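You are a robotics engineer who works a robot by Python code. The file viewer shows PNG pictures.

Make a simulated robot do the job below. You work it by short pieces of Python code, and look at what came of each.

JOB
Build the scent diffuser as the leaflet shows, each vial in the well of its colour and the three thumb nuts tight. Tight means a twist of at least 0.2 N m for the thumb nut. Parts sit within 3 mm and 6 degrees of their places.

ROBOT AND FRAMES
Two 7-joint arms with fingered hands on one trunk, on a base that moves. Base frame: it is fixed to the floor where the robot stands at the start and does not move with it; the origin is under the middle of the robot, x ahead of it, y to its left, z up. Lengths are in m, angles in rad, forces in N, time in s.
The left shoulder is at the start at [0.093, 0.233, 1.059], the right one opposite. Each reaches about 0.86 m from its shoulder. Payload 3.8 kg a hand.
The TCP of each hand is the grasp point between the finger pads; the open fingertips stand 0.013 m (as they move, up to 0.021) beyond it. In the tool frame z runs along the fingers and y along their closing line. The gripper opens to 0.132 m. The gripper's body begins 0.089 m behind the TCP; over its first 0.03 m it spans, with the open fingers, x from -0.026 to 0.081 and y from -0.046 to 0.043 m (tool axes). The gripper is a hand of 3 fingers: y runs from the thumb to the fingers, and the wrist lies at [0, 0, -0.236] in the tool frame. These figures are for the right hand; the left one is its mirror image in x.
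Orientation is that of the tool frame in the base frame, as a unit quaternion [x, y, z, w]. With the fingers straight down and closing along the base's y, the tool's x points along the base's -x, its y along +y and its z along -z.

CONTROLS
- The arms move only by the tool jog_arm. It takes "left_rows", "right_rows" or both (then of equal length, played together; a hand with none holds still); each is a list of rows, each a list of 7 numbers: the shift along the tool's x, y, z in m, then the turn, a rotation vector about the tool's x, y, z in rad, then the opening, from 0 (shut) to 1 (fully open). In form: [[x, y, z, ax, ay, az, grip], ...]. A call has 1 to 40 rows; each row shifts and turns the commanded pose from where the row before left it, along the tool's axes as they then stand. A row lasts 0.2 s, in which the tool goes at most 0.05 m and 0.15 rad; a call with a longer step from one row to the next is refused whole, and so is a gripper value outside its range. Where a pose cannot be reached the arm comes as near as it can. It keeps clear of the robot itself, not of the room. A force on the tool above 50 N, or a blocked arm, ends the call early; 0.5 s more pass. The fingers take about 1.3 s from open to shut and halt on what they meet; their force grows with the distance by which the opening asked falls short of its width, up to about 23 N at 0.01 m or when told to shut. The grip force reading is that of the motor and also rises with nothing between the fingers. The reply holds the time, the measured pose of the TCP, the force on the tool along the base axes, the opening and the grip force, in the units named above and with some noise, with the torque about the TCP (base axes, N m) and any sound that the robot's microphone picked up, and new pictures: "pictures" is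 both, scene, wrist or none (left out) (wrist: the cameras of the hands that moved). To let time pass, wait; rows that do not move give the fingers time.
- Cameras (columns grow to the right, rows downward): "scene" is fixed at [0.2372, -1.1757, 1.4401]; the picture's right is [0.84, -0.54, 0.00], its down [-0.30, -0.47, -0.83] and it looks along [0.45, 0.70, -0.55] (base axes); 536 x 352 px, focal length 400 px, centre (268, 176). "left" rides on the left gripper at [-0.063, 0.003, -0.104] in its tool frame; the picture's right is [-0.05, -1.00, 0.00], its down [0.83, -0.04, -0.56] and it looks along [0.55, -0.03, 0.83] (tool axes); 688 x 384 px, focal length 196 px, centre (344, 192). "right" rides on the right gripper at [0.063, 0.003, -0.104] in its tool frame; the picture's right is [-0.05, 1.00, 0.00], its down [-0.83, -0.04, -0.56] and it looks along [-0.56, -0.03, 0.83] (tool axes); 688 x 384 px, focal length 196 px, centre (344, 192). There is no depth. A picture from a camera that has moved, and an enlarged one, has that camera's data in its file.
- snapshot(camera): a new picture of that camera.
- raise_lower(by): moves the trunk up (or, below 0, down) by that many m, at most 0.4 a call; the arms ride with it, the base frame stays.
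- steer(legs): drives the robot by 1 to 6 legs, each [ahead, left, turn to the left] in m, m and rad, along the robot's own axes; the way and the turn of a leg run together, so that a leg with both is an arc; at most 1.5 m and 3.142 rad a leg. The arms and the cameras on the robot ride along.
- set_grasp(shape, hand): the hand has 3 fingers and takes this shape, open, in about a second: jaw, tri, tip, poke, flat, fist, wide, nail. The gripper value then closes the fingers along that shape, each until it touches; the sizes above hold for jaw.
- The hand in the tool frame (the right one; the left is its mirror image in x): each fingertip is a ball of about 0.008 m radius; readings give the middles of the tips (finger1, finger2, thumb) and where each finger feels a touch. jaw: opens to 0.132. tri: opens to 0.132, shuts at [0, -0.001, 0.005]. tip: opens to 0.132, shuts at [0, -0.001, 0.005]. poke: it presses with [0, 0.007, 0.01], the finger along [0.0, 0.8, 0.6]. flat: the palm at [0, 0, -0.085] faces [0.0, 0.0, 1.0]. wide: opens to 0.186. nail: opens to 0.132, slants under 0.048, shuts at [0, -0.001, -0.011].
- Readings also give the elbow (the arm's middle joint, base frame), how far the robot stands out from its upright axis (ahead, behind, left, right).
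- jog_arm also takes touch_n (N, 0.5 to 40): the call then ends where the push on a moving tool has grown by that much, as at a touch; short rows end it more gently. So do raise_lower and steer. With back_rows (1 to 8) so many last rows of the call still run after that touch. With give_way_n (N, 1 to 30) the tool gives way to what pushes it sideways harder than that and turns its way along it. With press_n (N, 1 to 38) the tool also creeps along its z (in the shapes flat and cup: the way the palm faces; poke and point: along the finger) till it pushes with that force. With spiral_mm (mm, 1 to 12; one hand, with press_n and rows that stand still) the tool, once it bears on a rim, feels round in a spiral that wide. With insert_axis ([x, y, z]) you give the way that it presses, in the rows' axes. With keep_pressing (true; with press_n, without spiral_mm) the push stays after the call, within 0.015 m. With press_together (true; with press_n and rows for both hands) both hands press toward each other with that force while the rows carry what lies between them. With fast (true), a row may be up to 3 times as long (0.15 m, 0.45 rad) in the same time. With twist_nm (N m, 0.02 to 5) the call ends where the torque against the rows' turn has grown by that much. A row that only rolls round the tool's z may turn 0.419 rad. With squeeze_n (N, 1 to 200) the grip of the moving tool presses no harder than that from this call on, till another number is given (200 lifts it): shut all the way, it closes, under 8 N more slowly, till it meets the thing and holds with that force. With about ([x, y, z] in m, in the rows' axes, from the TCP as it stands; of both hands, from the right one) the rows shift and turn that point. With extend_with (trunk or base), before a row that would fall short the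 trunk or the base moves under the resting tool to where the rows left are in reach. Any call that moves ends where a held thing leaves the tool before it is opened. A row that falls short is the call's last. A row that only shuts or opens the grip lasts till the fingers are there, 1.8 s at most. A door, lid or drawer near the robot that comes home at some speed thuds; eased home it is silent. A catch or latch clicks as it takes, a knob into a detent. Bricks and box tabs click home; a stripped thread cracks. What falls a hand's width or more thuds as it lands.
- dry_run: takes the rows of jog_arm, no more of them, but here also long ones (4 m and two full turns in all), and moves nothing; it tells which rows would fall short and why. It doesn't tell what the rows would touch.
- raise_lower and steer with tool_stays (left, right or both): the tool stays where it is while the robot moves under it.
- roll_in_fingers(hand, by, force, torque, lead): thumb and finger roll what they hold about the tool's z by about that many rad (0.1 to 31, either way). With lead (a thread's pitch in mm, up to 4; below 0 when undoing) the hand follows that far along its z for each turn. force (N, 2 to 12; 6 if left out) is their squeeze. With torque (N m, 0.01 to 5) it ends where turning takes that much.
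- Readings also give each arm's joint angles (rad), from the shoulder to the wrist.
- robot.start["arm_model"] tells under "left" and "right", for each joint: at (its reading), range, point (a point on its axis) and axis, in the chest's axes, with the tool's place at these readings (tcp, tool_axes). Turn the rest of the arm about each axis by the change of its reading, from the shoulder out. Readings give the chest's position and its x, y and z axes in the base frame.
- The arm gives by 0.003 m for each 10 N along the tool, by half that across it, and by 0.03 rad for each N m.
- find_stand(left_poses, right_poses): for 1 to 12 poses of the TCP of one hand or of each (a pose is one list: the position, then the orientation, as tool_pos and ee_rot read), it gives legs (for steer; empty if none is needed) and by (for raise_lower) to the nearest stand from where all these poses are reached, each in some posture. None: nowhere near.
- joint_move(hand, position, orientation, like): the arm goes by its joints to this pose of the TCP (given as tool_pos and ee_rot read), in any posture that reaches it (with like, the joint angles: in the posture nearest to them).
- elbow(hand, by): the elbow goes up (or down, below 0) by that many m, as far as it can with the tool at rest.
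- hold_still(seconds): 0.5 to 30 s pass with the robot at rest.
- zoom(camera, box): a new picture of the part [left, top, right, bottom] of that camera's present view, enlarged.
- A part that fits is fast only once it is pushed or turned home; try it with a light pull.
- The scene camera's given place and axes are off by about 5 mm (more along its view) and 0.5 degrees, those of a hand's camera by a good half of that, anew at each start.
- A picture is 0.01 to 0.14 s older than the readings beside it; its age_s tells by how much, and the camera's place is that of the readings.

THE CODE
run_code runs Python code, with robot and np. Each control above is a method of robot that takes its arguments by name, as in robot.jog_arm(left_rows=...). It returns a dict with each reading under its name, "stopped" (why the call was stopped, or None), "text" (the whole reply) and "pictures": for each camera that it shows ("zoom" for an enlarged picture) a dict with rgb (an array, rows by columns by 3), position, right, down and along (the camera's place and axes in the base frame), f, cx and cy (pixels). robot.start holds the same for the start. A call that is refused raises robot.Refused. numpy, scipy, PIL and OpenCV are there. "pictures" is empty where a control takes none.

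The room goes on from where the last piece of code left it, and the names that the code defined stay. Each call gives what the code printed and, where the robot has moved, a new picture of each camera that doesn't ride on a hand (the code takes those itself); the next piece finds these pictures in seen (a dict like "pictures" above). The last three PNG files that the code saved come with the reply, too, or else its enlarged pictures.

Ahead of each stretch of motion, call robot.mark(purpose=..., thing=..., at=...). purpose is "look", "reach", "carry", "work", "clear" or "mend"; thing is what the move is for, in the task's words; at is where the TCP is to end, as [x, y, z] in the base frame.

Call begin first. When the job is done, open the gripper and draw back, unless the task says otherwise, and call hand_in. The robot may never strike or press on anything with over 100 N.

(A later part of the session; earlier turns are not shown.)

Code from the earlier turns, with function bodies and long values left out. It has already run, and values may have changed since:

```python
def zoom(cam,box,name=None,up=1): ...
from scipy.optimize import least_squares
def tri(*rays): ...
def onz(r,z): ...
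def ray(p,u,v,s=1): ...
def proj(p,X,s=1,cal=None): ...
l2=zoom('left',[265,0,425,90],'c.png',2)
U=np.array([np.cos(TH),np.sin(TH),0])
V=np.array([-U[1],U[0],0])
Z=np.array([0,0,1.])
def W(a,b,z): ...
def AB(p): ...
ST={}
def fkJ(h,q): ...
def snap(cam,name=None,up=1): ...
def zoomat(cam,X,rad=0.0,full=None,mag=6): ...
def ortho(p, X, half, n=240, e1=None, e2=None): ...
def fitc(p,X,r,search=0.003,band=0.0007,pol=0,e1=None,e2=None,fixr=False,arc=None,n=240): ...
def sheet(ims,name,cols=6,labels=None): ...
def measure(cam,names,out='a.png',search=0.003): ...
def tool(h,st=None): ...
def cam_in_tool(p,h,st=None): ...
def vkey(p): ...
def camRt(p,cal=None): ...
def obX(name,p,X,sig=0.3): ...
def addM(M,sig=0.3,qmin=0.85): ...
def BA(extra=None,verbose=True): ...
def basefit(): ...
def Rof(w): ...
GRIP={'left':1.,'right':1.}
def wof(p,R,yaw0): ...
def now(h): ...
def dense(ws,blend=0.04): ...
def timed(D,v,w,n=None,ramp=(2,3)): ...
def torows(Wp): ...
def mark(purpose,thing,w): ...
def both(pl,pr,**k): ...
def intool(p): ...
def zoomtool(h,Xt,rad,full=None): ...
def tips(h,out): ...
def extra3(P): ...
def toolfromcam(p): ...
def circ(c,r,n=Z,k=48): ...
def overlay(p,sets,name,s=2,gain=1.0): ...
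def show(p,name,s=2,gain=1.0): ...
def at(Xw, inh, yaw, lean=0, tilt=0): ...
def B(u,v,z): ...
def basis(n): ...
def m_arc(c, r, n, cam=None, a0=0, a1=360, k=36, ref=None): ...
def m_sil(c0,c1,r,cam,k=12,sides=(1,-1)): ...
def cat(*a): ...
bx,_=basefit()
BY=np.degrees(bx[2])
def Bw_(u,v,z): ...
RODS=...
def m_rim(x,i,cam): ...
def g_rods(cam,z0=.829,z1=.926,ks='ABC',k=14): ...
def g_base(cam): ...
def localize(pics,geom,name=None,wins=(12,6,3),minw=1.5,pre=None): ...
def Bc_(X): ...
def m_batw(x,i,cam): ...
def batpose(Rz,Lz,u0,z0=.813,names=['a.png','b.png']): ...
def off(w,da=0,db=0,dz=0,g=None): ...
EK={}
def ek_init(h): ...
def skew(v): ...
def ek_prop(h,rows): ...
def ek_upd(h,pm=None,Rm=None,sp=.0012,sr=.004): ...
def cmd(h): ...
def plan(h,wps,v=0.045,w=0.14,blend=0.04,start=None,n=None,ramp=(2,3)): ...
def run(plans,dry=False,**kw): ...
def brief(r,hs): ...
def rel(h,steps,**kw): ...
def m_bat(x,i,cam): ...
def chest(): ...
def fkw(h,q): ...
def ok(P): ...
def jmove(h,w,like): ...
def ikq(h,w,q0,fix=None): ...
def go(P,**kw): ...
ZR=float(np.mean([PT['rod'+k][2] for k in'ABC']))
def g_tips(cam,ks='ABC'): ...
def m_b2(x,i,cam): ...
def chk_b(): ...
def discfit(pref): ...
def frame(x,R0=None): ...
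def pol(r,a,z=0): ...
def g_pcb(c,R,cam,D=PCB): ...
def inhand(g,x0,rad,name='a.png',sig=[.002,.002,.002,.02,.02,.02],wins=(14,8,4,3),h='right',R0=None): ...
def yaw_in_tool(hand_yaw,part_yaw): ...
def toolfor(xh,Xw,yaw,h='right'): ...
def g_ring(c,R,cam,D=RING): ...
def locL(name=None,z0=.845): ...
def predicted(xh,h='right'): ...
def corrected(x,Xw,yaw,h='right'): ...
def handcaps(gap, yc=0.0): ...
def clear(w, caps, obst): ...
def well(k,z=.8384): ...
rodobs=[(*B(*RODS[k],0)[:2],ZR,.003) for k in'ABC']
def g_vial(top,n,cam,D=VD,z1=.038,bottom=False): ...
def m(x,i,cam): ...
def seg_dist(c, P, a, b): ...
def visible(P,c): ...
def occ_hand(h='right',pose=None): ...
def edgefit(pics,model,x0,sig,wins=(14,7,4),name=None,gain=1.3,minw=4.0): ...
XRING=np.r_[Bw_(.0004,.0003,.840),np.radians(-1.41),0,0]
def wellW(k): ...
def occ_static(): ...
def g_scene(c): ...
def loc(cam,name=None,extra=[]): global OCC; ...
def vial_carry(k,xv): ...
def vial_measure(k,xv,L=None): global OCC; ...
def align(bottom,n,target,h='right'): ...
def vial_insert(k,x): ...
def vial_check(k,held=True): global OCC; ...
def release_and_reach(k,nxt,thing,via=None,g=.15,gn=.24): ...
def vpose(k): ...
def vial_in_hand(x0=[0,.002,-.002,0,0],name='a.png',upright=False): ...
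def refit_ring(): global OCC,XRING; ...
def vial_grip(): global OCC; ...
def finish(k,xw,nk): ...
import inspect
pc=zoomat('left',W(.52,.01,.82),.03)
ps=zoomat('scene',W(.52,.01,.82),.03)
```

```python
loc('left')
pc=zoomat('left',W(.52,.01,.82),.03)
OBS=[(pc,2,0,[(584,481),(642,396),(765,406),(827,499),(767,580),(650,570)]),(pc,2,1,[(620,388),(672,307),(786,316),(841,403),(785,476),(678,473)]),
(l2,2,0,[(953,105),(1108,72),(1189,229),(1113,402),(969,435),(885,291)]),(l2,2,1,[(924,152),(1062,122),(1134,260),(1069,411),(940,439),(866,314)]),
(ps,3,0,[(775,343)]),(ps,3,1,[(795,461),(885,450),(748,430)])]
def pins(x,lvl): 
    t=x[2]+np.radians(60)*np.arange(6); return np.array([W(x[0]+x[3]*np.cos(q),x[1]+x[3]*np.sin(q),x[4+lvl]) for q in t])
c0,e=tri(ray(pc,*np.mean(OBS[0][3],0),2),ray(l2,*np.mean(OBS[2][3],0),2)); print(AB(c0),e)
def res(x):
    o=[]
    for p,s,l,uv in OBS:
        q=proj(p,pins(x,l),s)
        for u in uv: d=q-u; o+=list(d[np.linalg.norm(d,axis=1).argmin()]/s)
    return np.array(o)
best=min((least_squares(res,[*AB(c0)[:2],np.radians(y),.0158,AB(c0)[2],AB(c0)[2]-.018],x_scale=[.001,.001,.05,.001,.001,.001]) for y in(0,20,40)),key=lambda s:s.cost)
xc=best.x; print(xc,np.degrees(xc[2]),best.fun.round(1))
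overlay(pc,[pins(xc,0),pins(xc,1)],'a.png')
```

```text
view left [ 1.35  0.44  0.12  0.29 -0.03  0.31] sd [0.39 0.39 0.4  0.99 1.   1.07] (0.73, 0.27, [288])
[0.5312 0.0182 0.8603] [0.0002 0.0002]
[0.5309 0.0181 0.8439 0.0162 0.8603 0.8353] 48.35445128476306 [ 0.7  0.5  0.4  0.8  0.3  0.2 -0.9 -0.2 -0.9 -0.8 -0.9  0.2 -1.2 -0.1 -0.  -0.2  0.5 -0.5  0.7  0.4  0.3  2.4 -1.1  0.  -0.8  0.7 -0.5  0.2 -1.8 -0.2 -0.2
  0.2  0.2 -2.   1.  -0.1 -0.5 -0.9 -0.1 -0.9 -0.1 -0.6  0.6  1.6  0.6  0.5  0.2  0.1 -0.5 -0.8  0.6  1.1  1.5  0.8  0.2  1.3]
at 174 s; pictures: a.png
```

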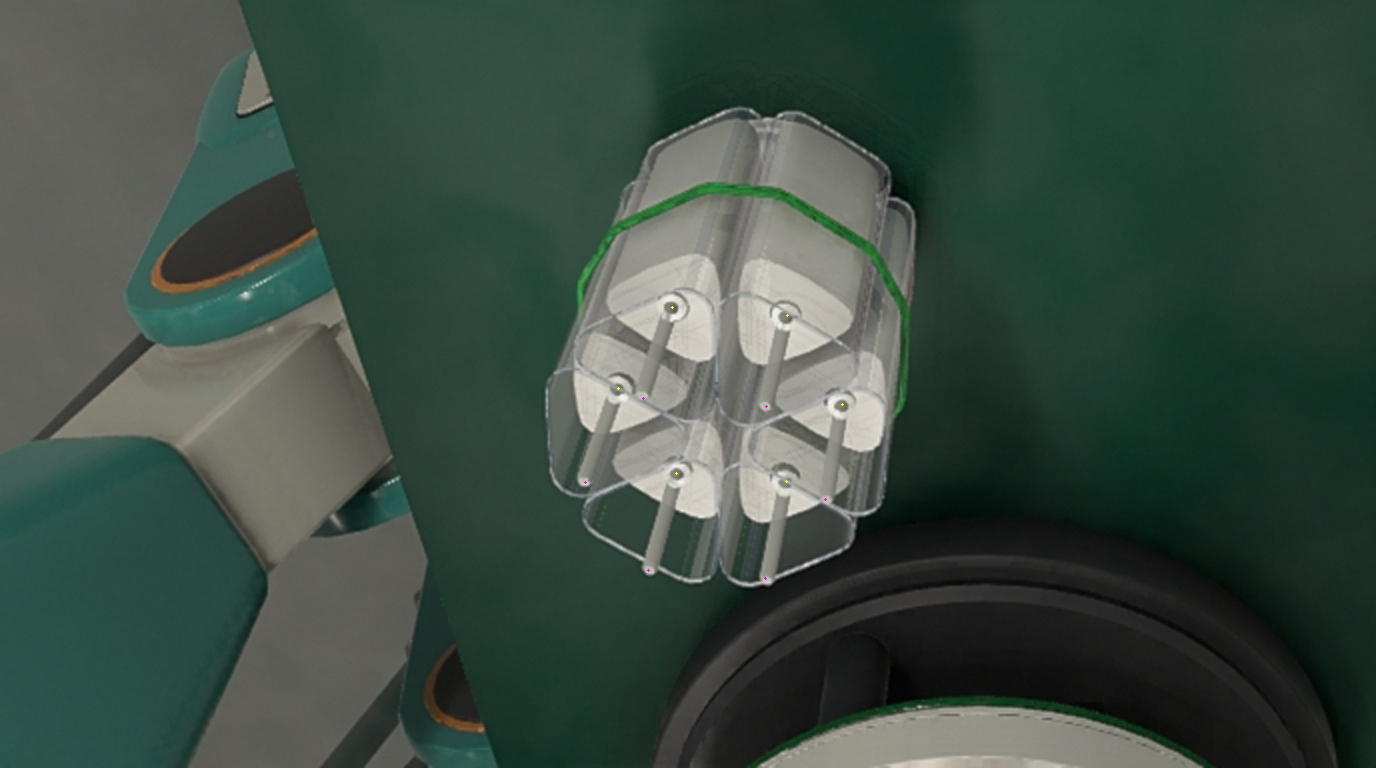

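```python
def hexedges(c,R,ap,z,hw=.006,k=7,ks=range(6),cam=None,front=False):
    P=[];N=[];T=[]
    for j in ks:
        t=np.radians(60*j); n=R@np.array([np.cos(t),np.sin(t),0]); e=R@np.array([-np.sin(t),np.cos(t),0])
        if front and (cam-c-n*ap)@n<0.01: continue
        for s in np.linspace(-hw,hw,k): P.append(c+R[:,2]*z+n*ap+e*s);N.append(n);T.append(e)
    return np.array(P),np.array(N),np.array(T)
def Rz_(deg): 
    t=np.radians(deg); return np.stack([U*np.cos(t)+V*np.sin(t),-U*np.sin(t)+V*np.cos(t),Z],1)
Rc0=Rz_(np.degrees(xc[2])); cc=W(xc[0],xc[1],0)
for z in(.848,.850,.852,.854):
    print(z,[ (np.round([max(((onz(ray(pc,*u,2),z)-cc)@Rc0@np.array([np.cos(t),np.sin(t),0])) for t in np.radians(60*np.arange(6)))],4))[0] for u in[(640,561),(810,567),(547,430),(632,307),(797,309),(885,480)]])
for z in(.786,.790,.794):
    print(z,[ (np.round([max(((onz(ray(pc,*u,2),z)-cc)@Rc0@np.array([np.cos(t),np.sin(t),0])) for t in np.radians(60*np.arange(6)))],4))[0] for u in[(690,126),(842,135),(914,230)]])
```

```text
0.848 [np.float64(0.0242), np.float64(0.0242), np.float64(0.0238), np.float64(0.0236), np.float64(0.0246), np.float64(0.0235)]
0.85 [np.float64(0.0228), np.float64(0.023), np.float64(0.0233), np.float64(0.0243), np.float64(0.0257), np.float64(0.0236)]
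0.852 [np.float64(0.0214), np.float64(0.0219), np.float64(0.0229), np.float64(0.0251), np.float64(0.0268), np.float64(0.0237)]
0.854 [np.float64(0.0199), np.float64(0.0207), np.float64(0.0224), np.float64(0.0259), np.float64(0.0278), np.float64(0.0238)]
0.786 [np.float64(0.0228), np.float64(0.0223), np.float64(0.0231)]
0.79 [np.float64(0.0241), np.float64(0.0241), np.float64(0.0233)]
0.794 [np.float64(0.0254), np.float64(0.0259), np.float64(0.0235)]
at 174 s; pictures: none, as the robot has not moved
```

```python
vob=[(*AB(wellW(k))[:2],.879,.008) for k in 'oybprg']
for yw in(114,118.5,123):
    print(yw,[ (round(clear([bx[0],bx[1],.8932,yw,0,0],handcaps(g),rodobs),4),round(clear([bx[0],bx[1],.8932,yw,0,0],handcaps(g),vob),4)) for g in(.046,.054,.06)])
CY=np.degrees(xc[2]); gc=np.array([xc[0],xc[1],.8488,CY+90,0,0])
c0=cmd('right'); w0=np.r_[c0,0]
P1=np.array([w0,off(w0,0,0,0,.15)]+[off(w0,0,0,d,.15) for d in(.008,.025,.05,.075)])
GRIP_=GRIP['right']; GRIP['right']=.15
P2=plan('right',[off(P1[-1],0,.01,.025),(.537,-.02,.985,155,0,0,.45),off(gc,dz=.09,g=.5),off(gc,dz=.012,g=.5)],blend=[.02,.04,.03],ramp=(2,4),start=P1[-1][:6]); GRIP['right']=GRIP_
print(P2.round(3)); 
run({'right':np.vstack([P1,P2[1:]])},dry=True)
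print({k:v for k,v in ST.items() if 'tip' in k or 'shape' in k})
```

```text
114 [(np.float64(0.0084), np.float64(0.0008)), (np.float64(0.0084), np.float64(0.0007)), (np.float64(0.0084), np.float64(0.0007))]
118.5 [(np.float64(0.0087), np.float64(0.0007)), (np.float64(0.0093), np.float64(0.0007)), (np.float64(0.0098), np.float64(0.0007))]
123 [(np.float64(0.0052), np.float64(0.0008)), (np.float64(0.0055), np.float64(0.0007)), (np.float64(0.006), np.float64(0.0007))]
[[  0.551  -0.145   0.954 204.067  -2.277   0.451   0.15 ]
 [  0.551  -0.138   0.968 203.683  -2.259   0.447   0.152]
 [  0.549  -0.122   0.979 198.562  -2.022   0.4     0.184]
 [  0.547  -0.103   0.981 190.576  -1.651   0.327   0.232]
 [  0.545  -0.085   0.982 182.59   -1.28    0.253   0.281]
 [  0.543  -0.066   0.983 174.604  -0.91    0.18    0.33 ]
 [  0.54   -0.047   0.983 166.618  -0.55    0.109   0.378]
 [  0.538  -0.029   0.98  158.629  -0.245   0.048   0.423]
 [  0.535  -0.01    0.971 150.637  -0.036   0.007   0.461]
 [  0.533   0.008   0.948 142.643   0.      0.      0.487]
 [  0.531   0.018   0.915 138.444   0.      0.      0.5  ]
 [  0.531   0.018   0.888 138.354   0.      0.      0.5  ]
 [  0.531   0.018   0.87  138.354   0.      0.      0.5  ]
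 [  0.531   0.018   0.861 138.354   0.      0.      0.5  ]]
{'right_rows': 18} ['every row is in reach']
{'left_shape': 'jaw', 'left_fingertips': [[-0.0123, 0.0737, 0.0049], [0.0123, 0.0742, 0.0044], [-0.0003, -0.075, 0.0036]], 'right_shape': 'jaw', 'right_fingertips': [[0.0115, 0.007, 0.0048], [-0.012, 0.0128, 0.0061], [0.0003, -0.0121, 0.0041]]}
at 174 s; pictures: scene
```

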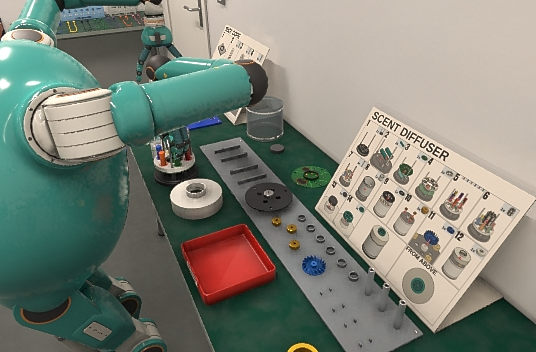

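```python
release_and_reach('g',None,None)
mark('reach','core',gc); c1=cmd('right')
r=go({'right':plan('right',[off(c1,0,.01,.025),(.537,-.02,.985,155,0,0,.45),off(gc,dz=.09,g=.5),off(gc,dz=.012,g=.5)],blend=[.02,.04,.03],ramp=(2,4))})
print(ST['right_fingertips'])
pr=zoomat('right',W(xc[0],xc[1],.84),.04); overlay(pr,[pins(xc,0),pins(xc,1),hexedges(cc,Rc0,.0238,.8483)[0]],'a.png')
pl=zoomat('left',W(xc[0],xc[1],.84),.04); overlay(pl,[pins(xc,0),pins(xc,1),hexedges(cc,Rc0,.0238,.8483)[0]],'b.png')
pv=zoomat('left',Bw_(0,0,.86),.07); show(pv,'c.png')
```

```text
right at [  0.5522  -0.1459   0.956  203.9365  -2.0486   0.4885] F [-0.2 -0.1 -0.1] T [-0.01, 0.02, 0.01] gap 0.02 gf 0.0 q [1.915, 0.398, -1.278, 1.874, -1.497, 1.595, 0.072]
t 176.7 []
right at [  0.5306   0.019    0.8585 138.2494   0.       0.    ] F [-0.   0.1  0. ] T [-0.01, -0.02, -0.02] gap 0.0657 gf 0.1 q [1.939, -0.138, -1.443, 1.114, -1.543, 1.398, 0.981]
t 179.6 []
[[0.0124, 0.0396, 0.0043], [-0.0124, 0.041, 0.0044], [0.0, -0.0415, 0.004]]
at 180 s; pictures: scene, a.png, b.png, c.png
```

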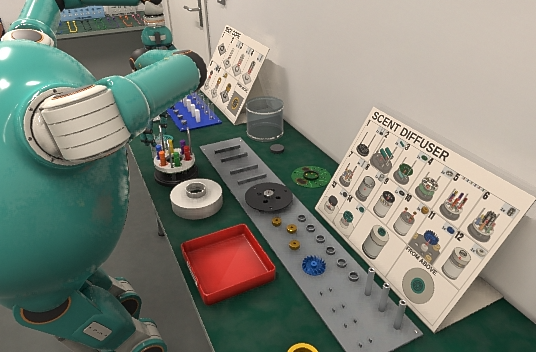

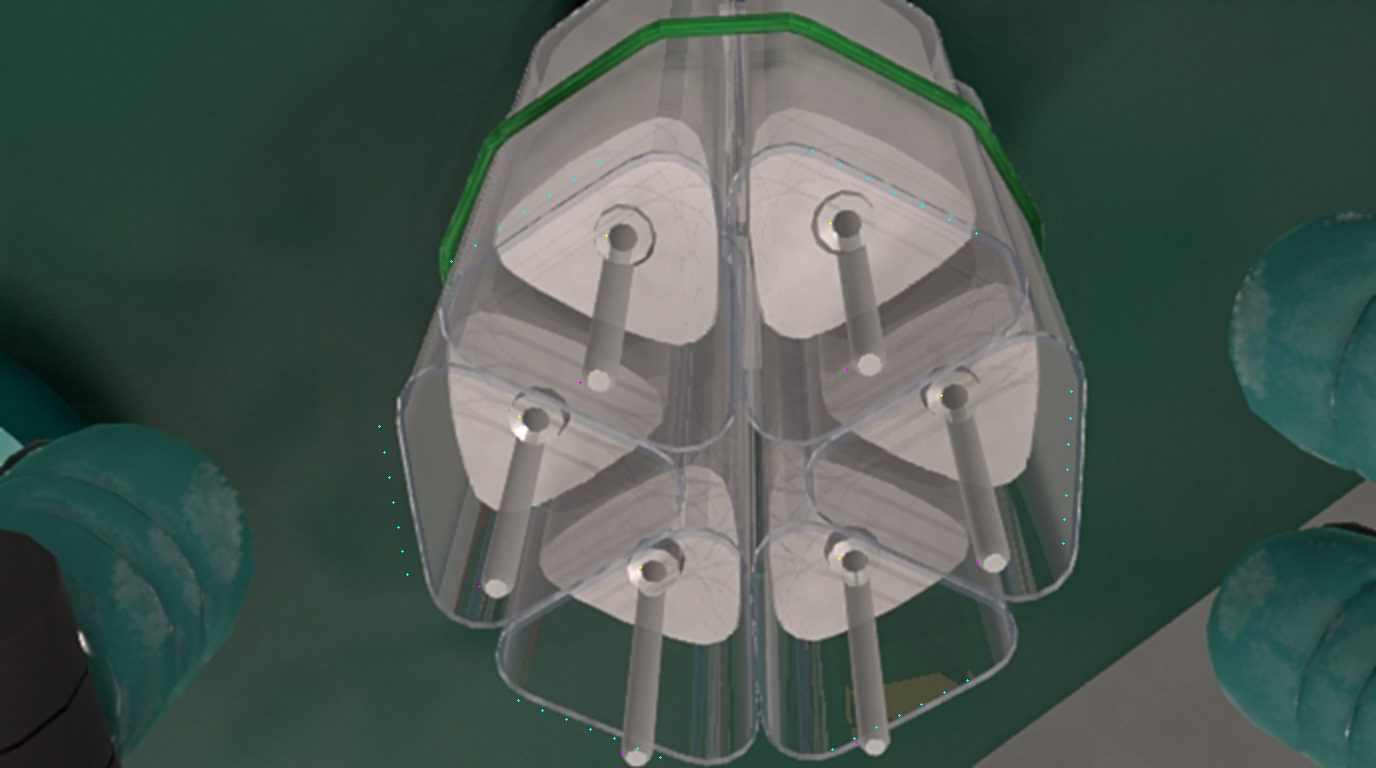

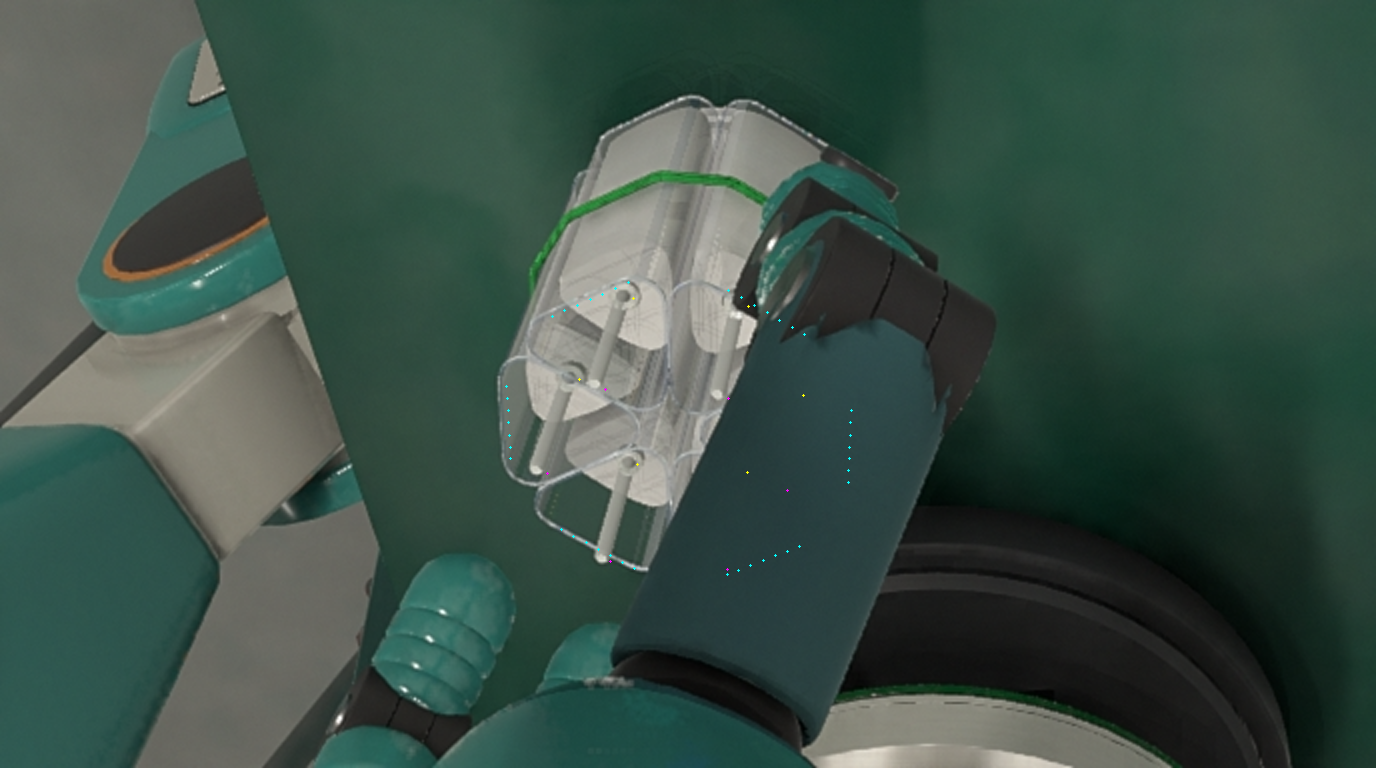

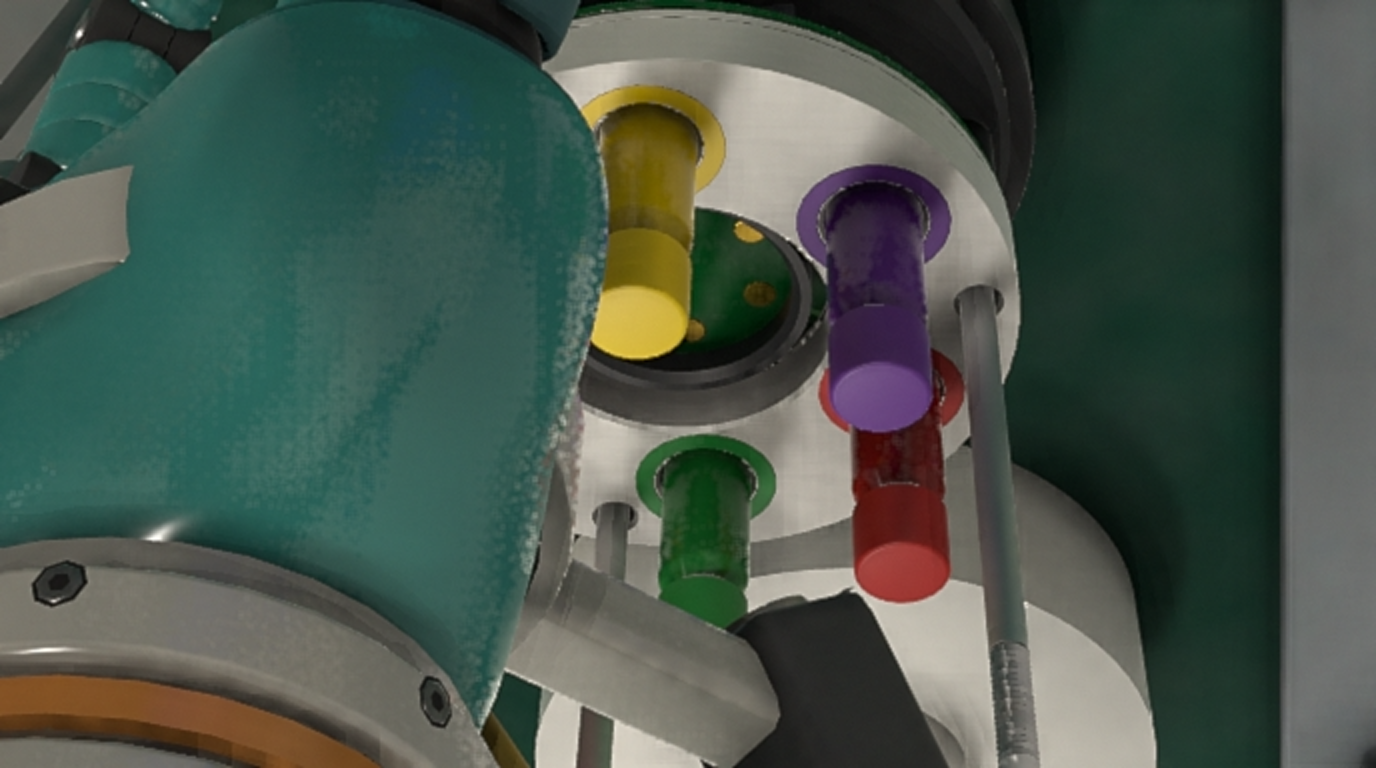

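```python
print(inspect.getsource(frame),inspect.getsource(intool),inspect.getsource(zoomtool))
RF=np.diag([1.,-1,-1])
CD=dict(rp=xc[3],tip=xc[4]-.8483,base=xc[5]-.8483,ap=.0238,L=.0653)
def cpins(c,R,lvl):
    t=np.radians(60)*np.arange(6); return c+np.c_[CD['rp']*np.cos(t),CD['rp']*np.sin(t),np.full(6,CD['base' if lvl else 'tip'])]@R.T
def core_fit(p,tips,bases,x0,sig):
    x0=np.array(x0,float)
    def res(x):
        c,R=frame(x,RF); o=[]
        for l,uv in enumerate((tips,bases)):
            q=proj(p,cpins(c,R,l),2)
            for u in uv: d=q-u; o+=list(d[np.linalg.norm(d,axis=1).argmin()]/2)
        return np.r_[o,(x-x0)/sig]
    s=least_squares(res,x0,x_scale=np.array(sig)); print(s.x[:3],np.degrees(s.x[3:]).round(2),s.fun.round(1)); return s.x
xh=core_fit(intool(pr),[(598,380),(869,364),(994,563),(874,746),(636,756),(496,588)],[(622,238),(846,224),(953,397),(854,560),(653,571),(535,419)],[0,0,.011,np.radians(30),0,0],[.003,.003,.003,.1,.01,.01])
print(cmd('right'),(W(xc[0],xc[1],.8483)-EK['right'][0])@EK['right'][1])
```

```text
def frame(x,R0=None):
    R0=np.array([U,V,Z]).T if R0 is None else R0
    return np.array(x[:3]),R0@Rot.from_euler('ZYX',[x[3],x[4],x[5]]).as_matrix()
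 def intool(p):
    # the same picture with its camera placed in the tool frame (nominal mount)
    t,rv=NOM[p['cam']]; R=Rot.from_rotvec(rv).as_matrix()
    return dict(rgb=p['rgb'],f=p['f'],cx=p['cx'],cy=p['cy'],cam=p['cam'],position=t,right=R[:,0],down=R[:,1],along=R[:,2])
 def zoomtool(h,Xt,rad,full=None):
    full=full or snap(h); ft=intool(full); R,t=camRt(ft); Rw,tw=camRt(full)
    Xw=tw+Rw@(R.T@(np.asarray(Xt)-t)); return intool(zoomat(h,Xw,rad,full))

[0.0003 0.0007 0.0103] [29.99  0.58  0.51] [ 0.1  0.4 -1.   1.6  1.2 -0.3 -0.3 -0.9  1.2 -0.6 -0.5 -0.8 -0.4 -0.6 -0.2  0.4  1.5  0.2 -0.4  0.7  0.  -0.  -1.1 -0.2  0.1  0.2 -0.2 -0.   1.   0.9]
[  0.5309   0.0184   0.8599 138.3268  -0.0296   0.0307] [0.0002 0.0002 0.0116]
at 180 s; pictures: none, as the robot has not moved
```

```python
w0=np.r_[cmd('right'),.5]; d=AB(EK['right'][1]@np.array([.0003,.0004,0])); w1=off(w0,d[0],d[1],-.0112)
r=go({'right':np.array([w0,off((w0+w1)/2,g=.48),off(w1,g=.44),off(w1,g=0)])},squeeze_n=8)
print(ST['right_fingertips'])
pr=zoomtool('right',[0,0,.008],.04); c,R=frame(xh,RF); overlay(pr,[cpins(c-[0,0,.0112],R,0),cpins(c-[0,0,.0112],R,1),hexedges(c-[0,0,.0112],R,.0238,0)[0]],'a.png')
```

```text
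right at [  0.5312   0.0191   0.8484 138.2494   0.       0.    ] F [-0.5  0.4  0.3] T [0.02, 0.0, 0.01] gap 0.0404 gf 7.5 q [1.922, -0.145, -1.461, 1.107, -1.553, 1.382, 0.979]
t 181.8 ['right_touch: [[0.0075, 0.0236, 0.0052], [-0.0091, 0.0235, 0.0046], [0.0003, -0.0235, 0.0042]]']
[[0.0118, 0.0288, 0.0047], [-0.0114, 0.0291, 0.0046], [-0.0006, -0.0287, 0.0046]]
at 182 s; pictures: scene, a.png
```

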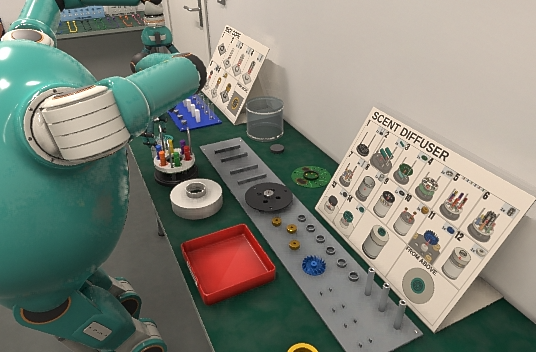

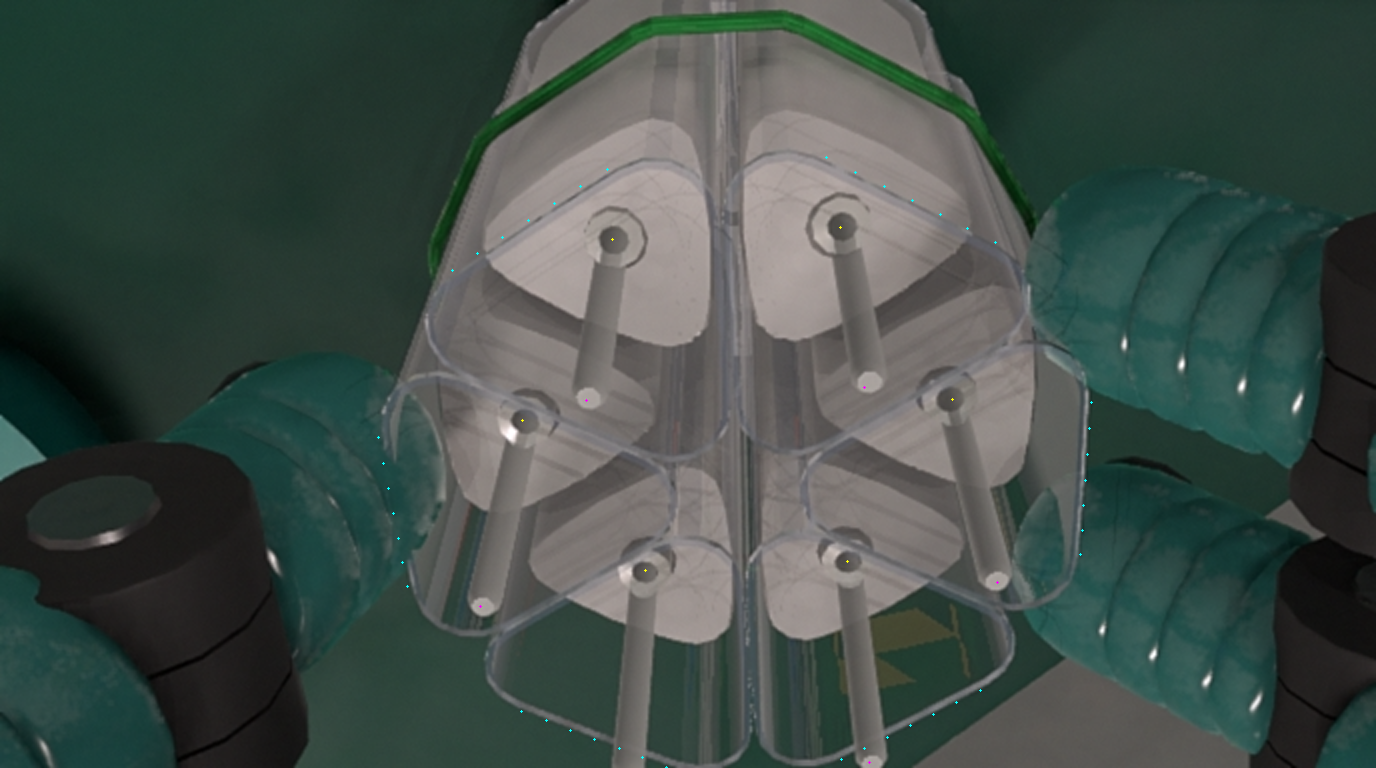

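```python
xh=xh.copy(); xh[2]-=.0112; CD['ap']=.0235
hv=at((bx[0],bx[1],.849),[xh[0],xh[1],xh[2]+CD['L']],120+np.degrees(BY) if abs(BY)<.1 else 120+BY); print(hv)
mark('carry','core',(hv[0],hv[1],.892)); c1=cmd('right')
P=plan('right',[off(c1,0,0,.165),(hv[0],hv[1],1.02,*hv[3:6]),off(hv,dz=.04),hv],blend=[.04,.04,.01],ramp=(3,4)); print(P.round(3))
assert all(p[2]-.066>.94 for p in P if .025<np.hypot(p[0]-hv[0],p[1]-hv[1])<.09)
r=go({'right':P})
pr=zoomtool('right',[0,0,.02],.055); c,R=frame(xh,RF); overlay(pr,[cpins(c,R,0),cpins(c,R,1),hexedges(c,R,.0235,0)[0]],'a.png')
pl=zoomat('left',Bw_(0,0,.875),.06); show(pl,'b.png'); ps=zoomat('scene',Bw_(0,0,.875),.05); show(ps,'c.png')
```

```text
[  0.5501  -0.1067   0.9134 118.5362   0.       0.    ]
[[  0.531   0.018   0.849 138.303  -0.02    0.023   0.   ]
 [  0.531   0.018   0.86  138.303  -0.02    0.023   0.   ]
 [  0.531   0.018   0.881 138.303  -0.02    0.023   0.   ]
 [  0.531   0.018   0.914 138.303  -0.02    0.023   0.   ]
 [  0.531   0.018   0.957 138.303  -0.02    0.023   0.   ]
 [  0.532   0.012   1.    137.292  -0.019   0.022   0.   ]
 [  0.538  -0.026   1.016 131.306  -0.013   0.015   0.   ]
 [  0.544  -0.069   1.018 124.515  -0.006   0.007   0.   ]
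 [  0.55   -0.105   1.    118.867  -0.      0.      0.   ]
 [  0.55   -0.107   0.965 118.536   0.      0.      0.   ]
 [  0.55   -0.107   0.939 118.536   0.      0.      0.   ]
 [  0.55   -0.107   0.922 118.536   0.      0.      0.   ]
 [  0.55   -0.107   0.913 118.536   0.      0.      0.   ]]
right at [  0.5496  -0.1054   0.9131 119.0012   0.0323  -0.1588] F [ 0.2 -0.2 -0.2] T [-0.03, 0.02, 0.01] gap 0.041 gf 7.6 q [1.925, 0.302, -1.393, 1.738, -1.525, 1.449, 1.513]
t 184.6 ['right_touch: [[0.0085, 0.0231, 0.0055], [-0.0098, 0.0235, 0.0057], [0.0002, -0.0228, 0.0037]]']
at 185 s; pictures: scene, a.png, b.png, c.png
```

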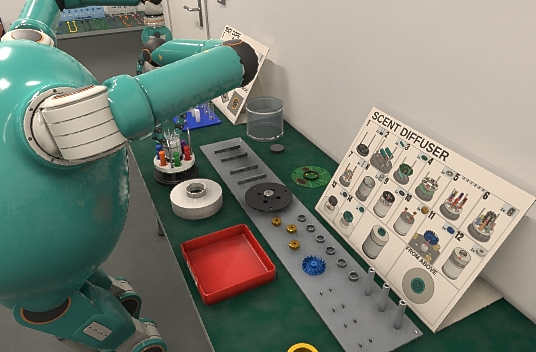

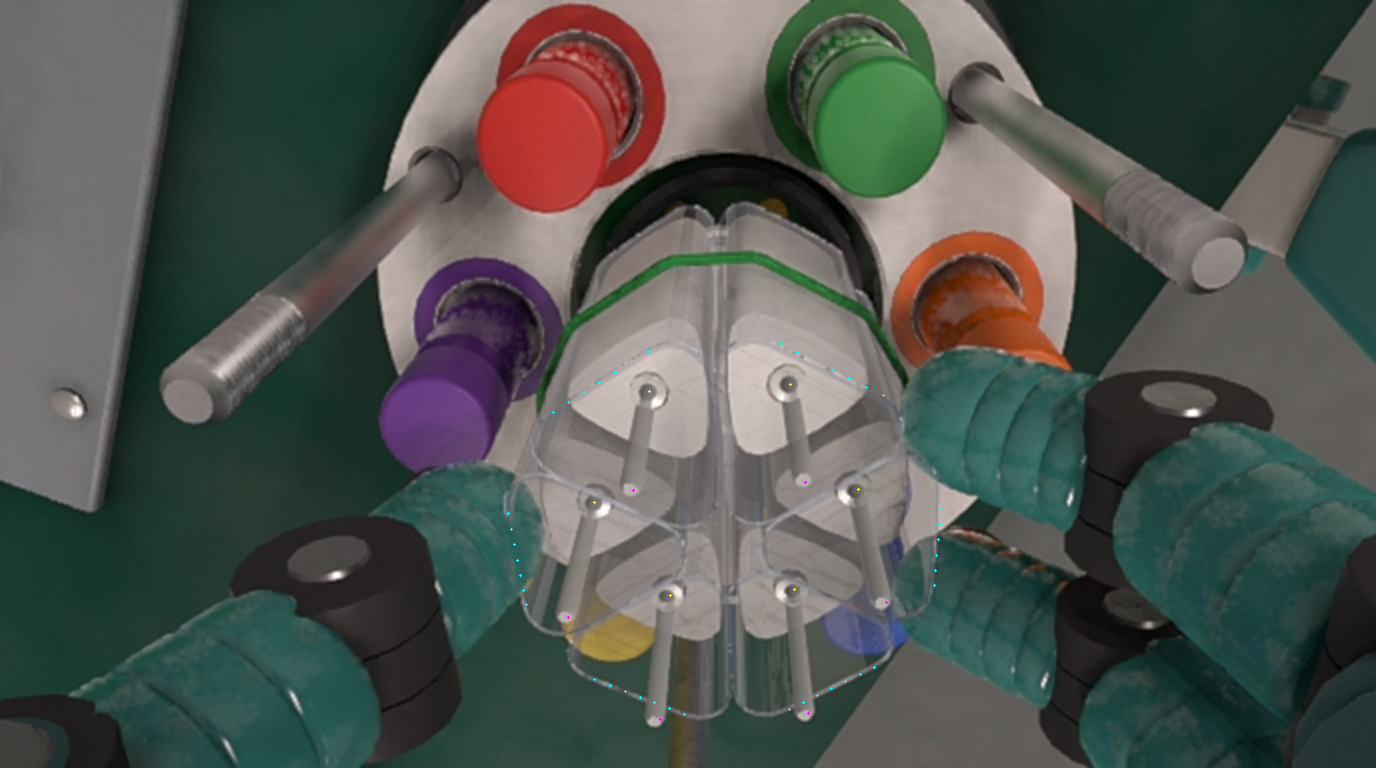

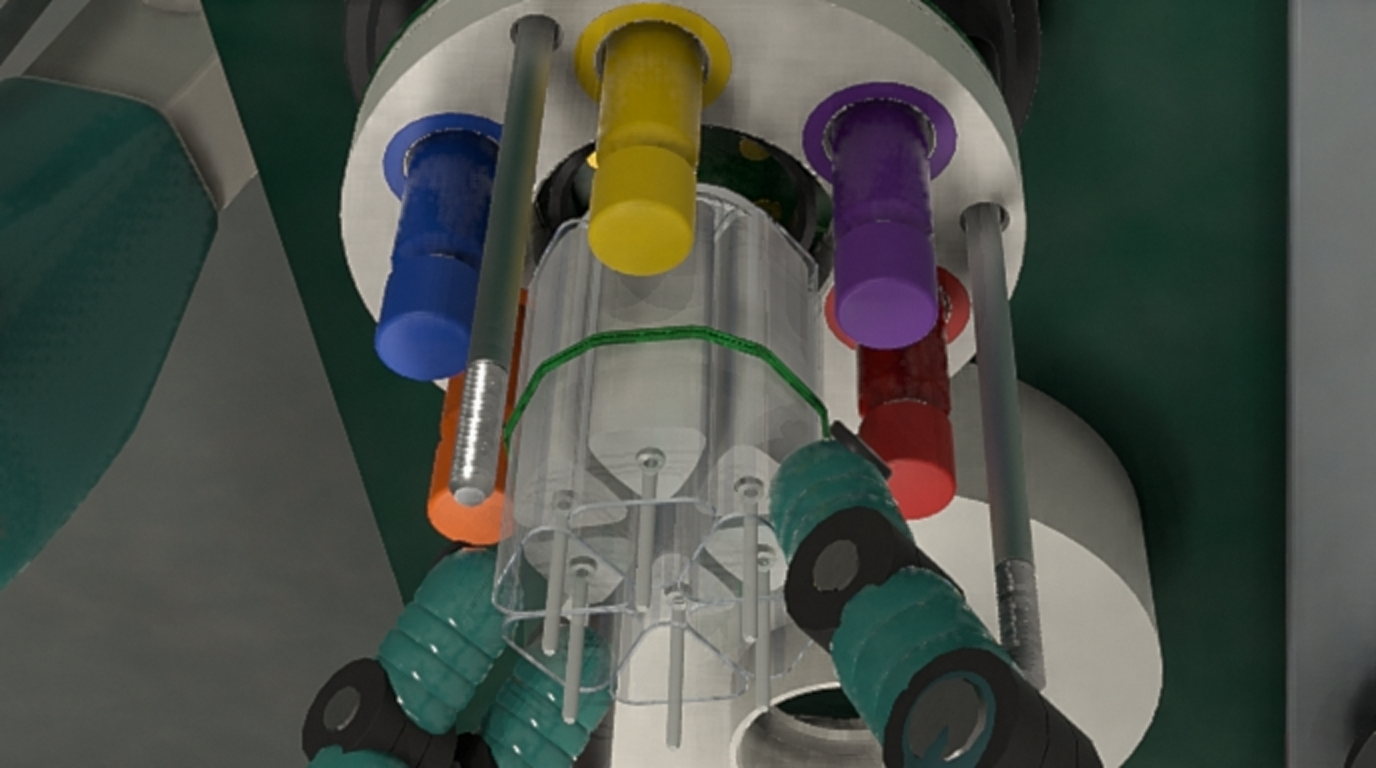

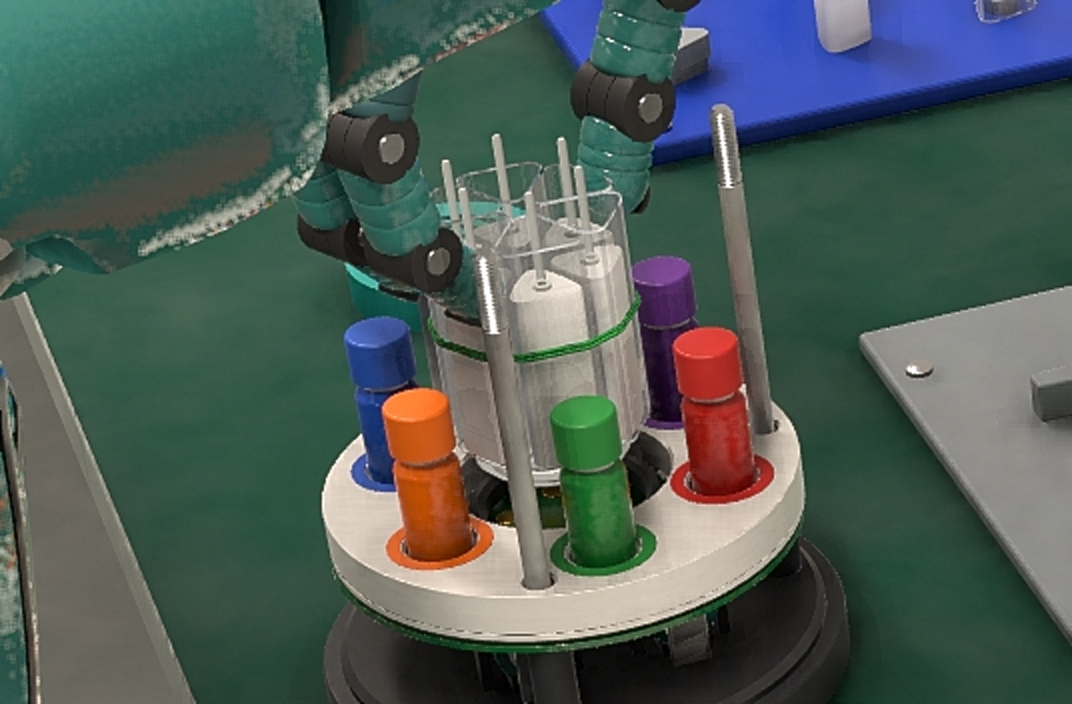

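```python
pt,Rt=EK['right'][:2]; c,R=frame(xh,RF); top=pt+Rt@c; me=[(top-Z*.02,top-Z*.05,.027),(top+Z*.005,top-Z*.02,.027)]
loc('left',extra=me); Rz0=loc('right',extra=me); pt,Rt=toolfromcam(Rz0); top=pt+Rt@c; Rw=Rt@R
print('from hand',Bc_(top),Bc_(top-Rw[:,2]*CD['L']),np.degrees(np.arctan2(Rw[:,0]@V,Rw[:,0]@U)))
pr2=zoomat('right',top-Z*.02,.045); pl2=zoomat('left',Bw_(0,0,.875),.06); ps2=zoomat('scene',Bw_(0,0,.875),.05)
def g_core(c,R,cam): return cat(hexedges(c,R,CD['ap'],0),hexedges(c,R,CD['ap'],-.059,cam=cam,front=True))
for p,n in((pr2,'a.png'),(pl2,'b.png'),(ps2,'c.png')):
    cam=camRt(p)[1]; overlay(p,[cpins(top,Rw,0),cpins(top,Rw,1),g_core(top,Rw,cam)[0],m_arc(top-Rw[:,2]*CD['L'],.0205,Rw[:,2],cam,-70,70)[0]],n)
```

```text
view left [ 1.05  0.23  0.07 -0.37  0.58 -0.36] sd [0.45 0.47 0.48 1.21 1.15 1.26] (0.7, 0.48, [208])
view right [-0.85 -0.55 -0.38  0.67  0.34  1.83] sd [0.18 0.15 0.16 1.05 1.22 1.09] (0.73, 0.51, [212])
from hand [-0.0001  0.001   0.9136] [-0.0004  0.0018  0.8483] -31.18989487165529
at 185 s; pictures: a.png, b.png, c.png
```

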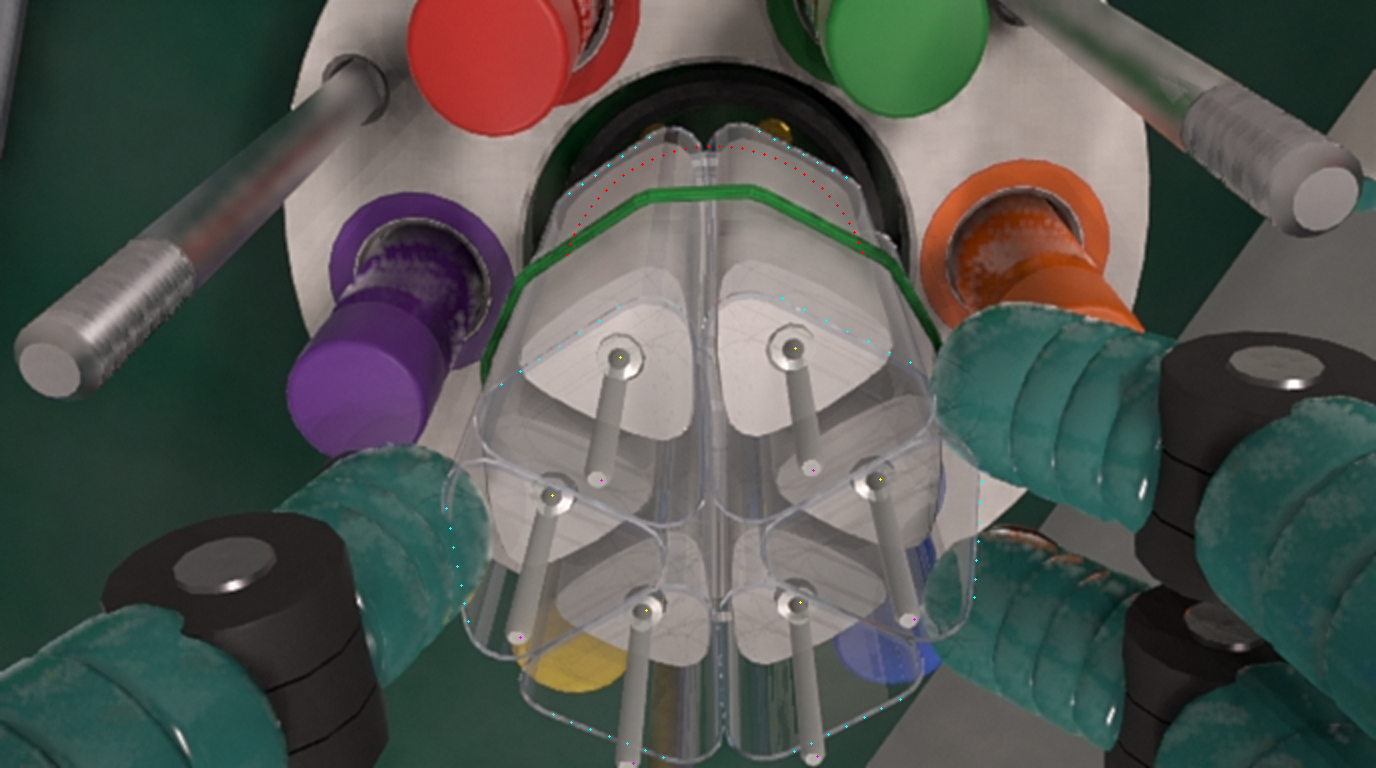

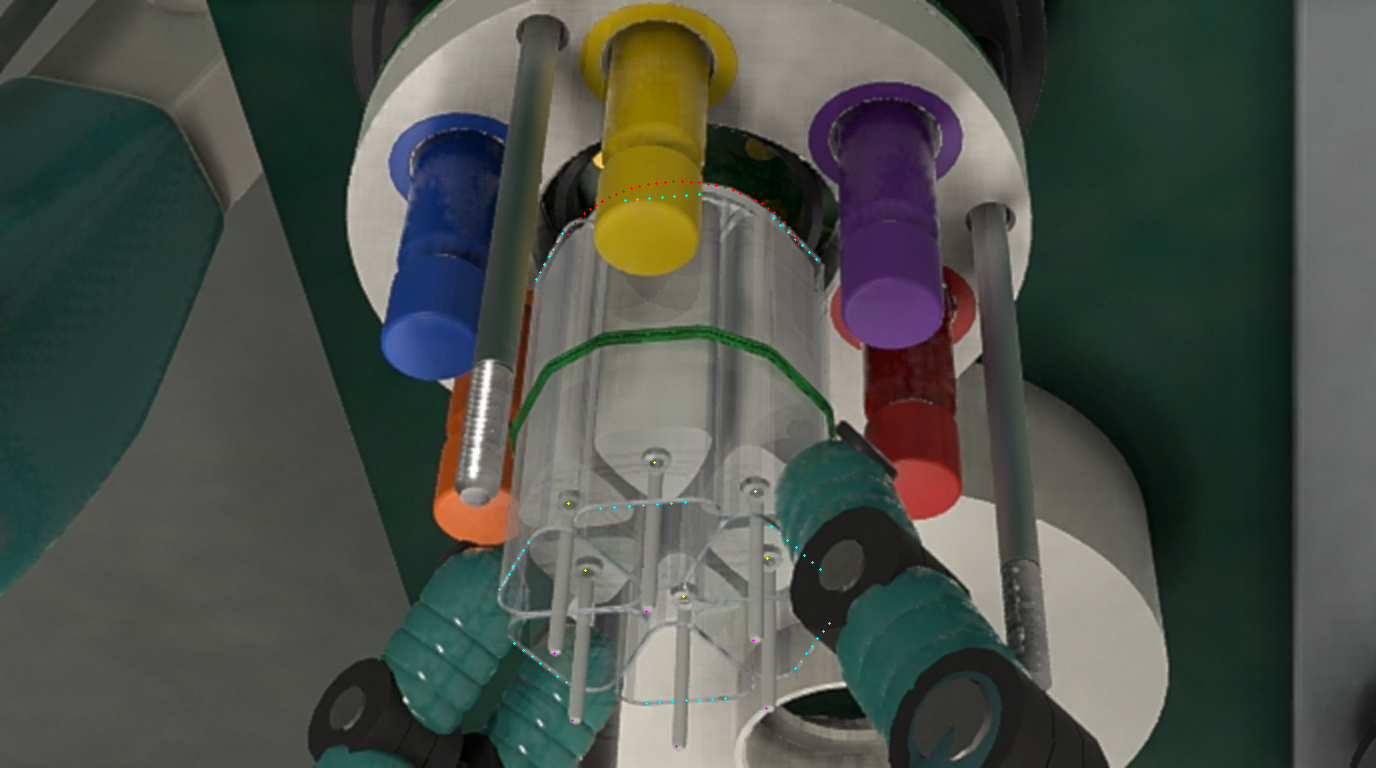

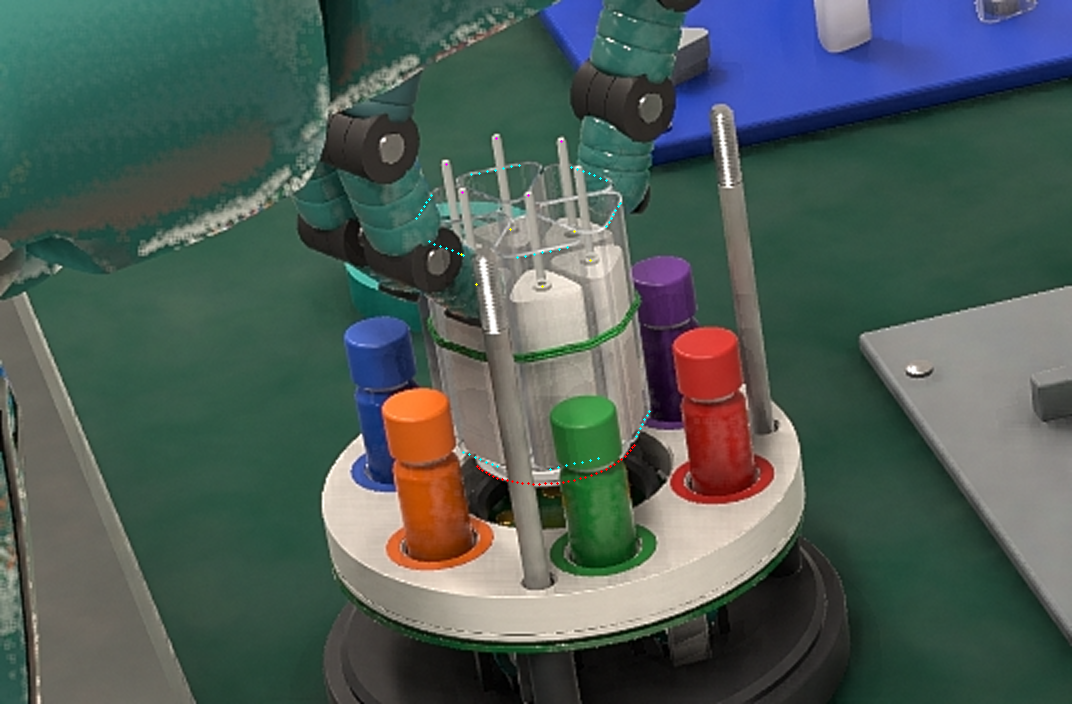

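```python
OCC=occ_hand(pose=(pt,Rt))+occ_static()+[(Bw_(*RODS[j],.84),Bw_(*RODS[j],ZR),.0035) for j in'ABC']
def m(x,i,cam):
    c,R=frame(x,Rw); return g_core(c,R,cam)
x,sd,q=edgefit([pr2,pl2],m,[*top,0,0,0],[.0007]*3+[.01,.008,.008],wins=(3,2)); OCC=[]
c2,R2=frame(x,Rw); bot=c2-R2[:,2]*CD['L']; print(Bc_(c2),Bc_(bot),np.degrees(x[3:]),q,'ring',Bc_(XRING[:3]))
tgt=Bw_(0,0,.838); t1=align(bot,R2[:,2],tgt); w0=np.r_[cmd('right'),0]; w1=np.r_[t1,0]; print(w1)
if np.linalg.norm(bot-(top-Rw[:,2]*CD['L']))<.001:
    r=go({'right':np.array([w0,(w0+w1)/2,w1]+[off(w1,0,0,-d) for d in(.003,.006,.008,.010,.012,.014)])},touch_n=3)
    print('sank to',(cmd('right')[2]-t1[2]+.838).round(4))
    show(zoomat('left',Bw_(0,0,.865),.06),'b.png'); show(zoomat('scene',Bw_(0,0,.865),.05),'c.png'); show(zoomat('right',Bw_(0,0,.865),.045),'a.png')
```

```text
[0.     0.001  0.9138] [-0.0002  0.0014  0.8485] [ 0.0426 -0.3151 -0.2478] (0.51, 0.49, [53, 48]) ring [ 0.0001 -0.0002  0.84  ]
[  0.55    -0.1074   0.9028 118.6241  -0.0236   0.3584   0.    ]
right at [  0.5498  -0.1076   0.8917 118.588   -0.0317   0.1589] F [ 0.5 -0.7  0.3] T [0.03, 0.01, -0.01] gap 0.0411 gf 7.8 q [1.899, 0.286, -1.426, 1.731, -1.559, 1.429, 1.52]
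t 186.8 ['right_touch: [[0.0078, 0.0231, 0.0056], [-0.0094, 0.0227, 0.0049], [0.0004, -0.0229, 0.0038]]', "stopped in row 8 (right hand): the force on the tool changed by as much as was asked; the commanded pose now lies on the row's line, as far along as the tool got"]
sank to 0.8269
at 187 s; pictures: scene, b.png, c.png, a.png
```

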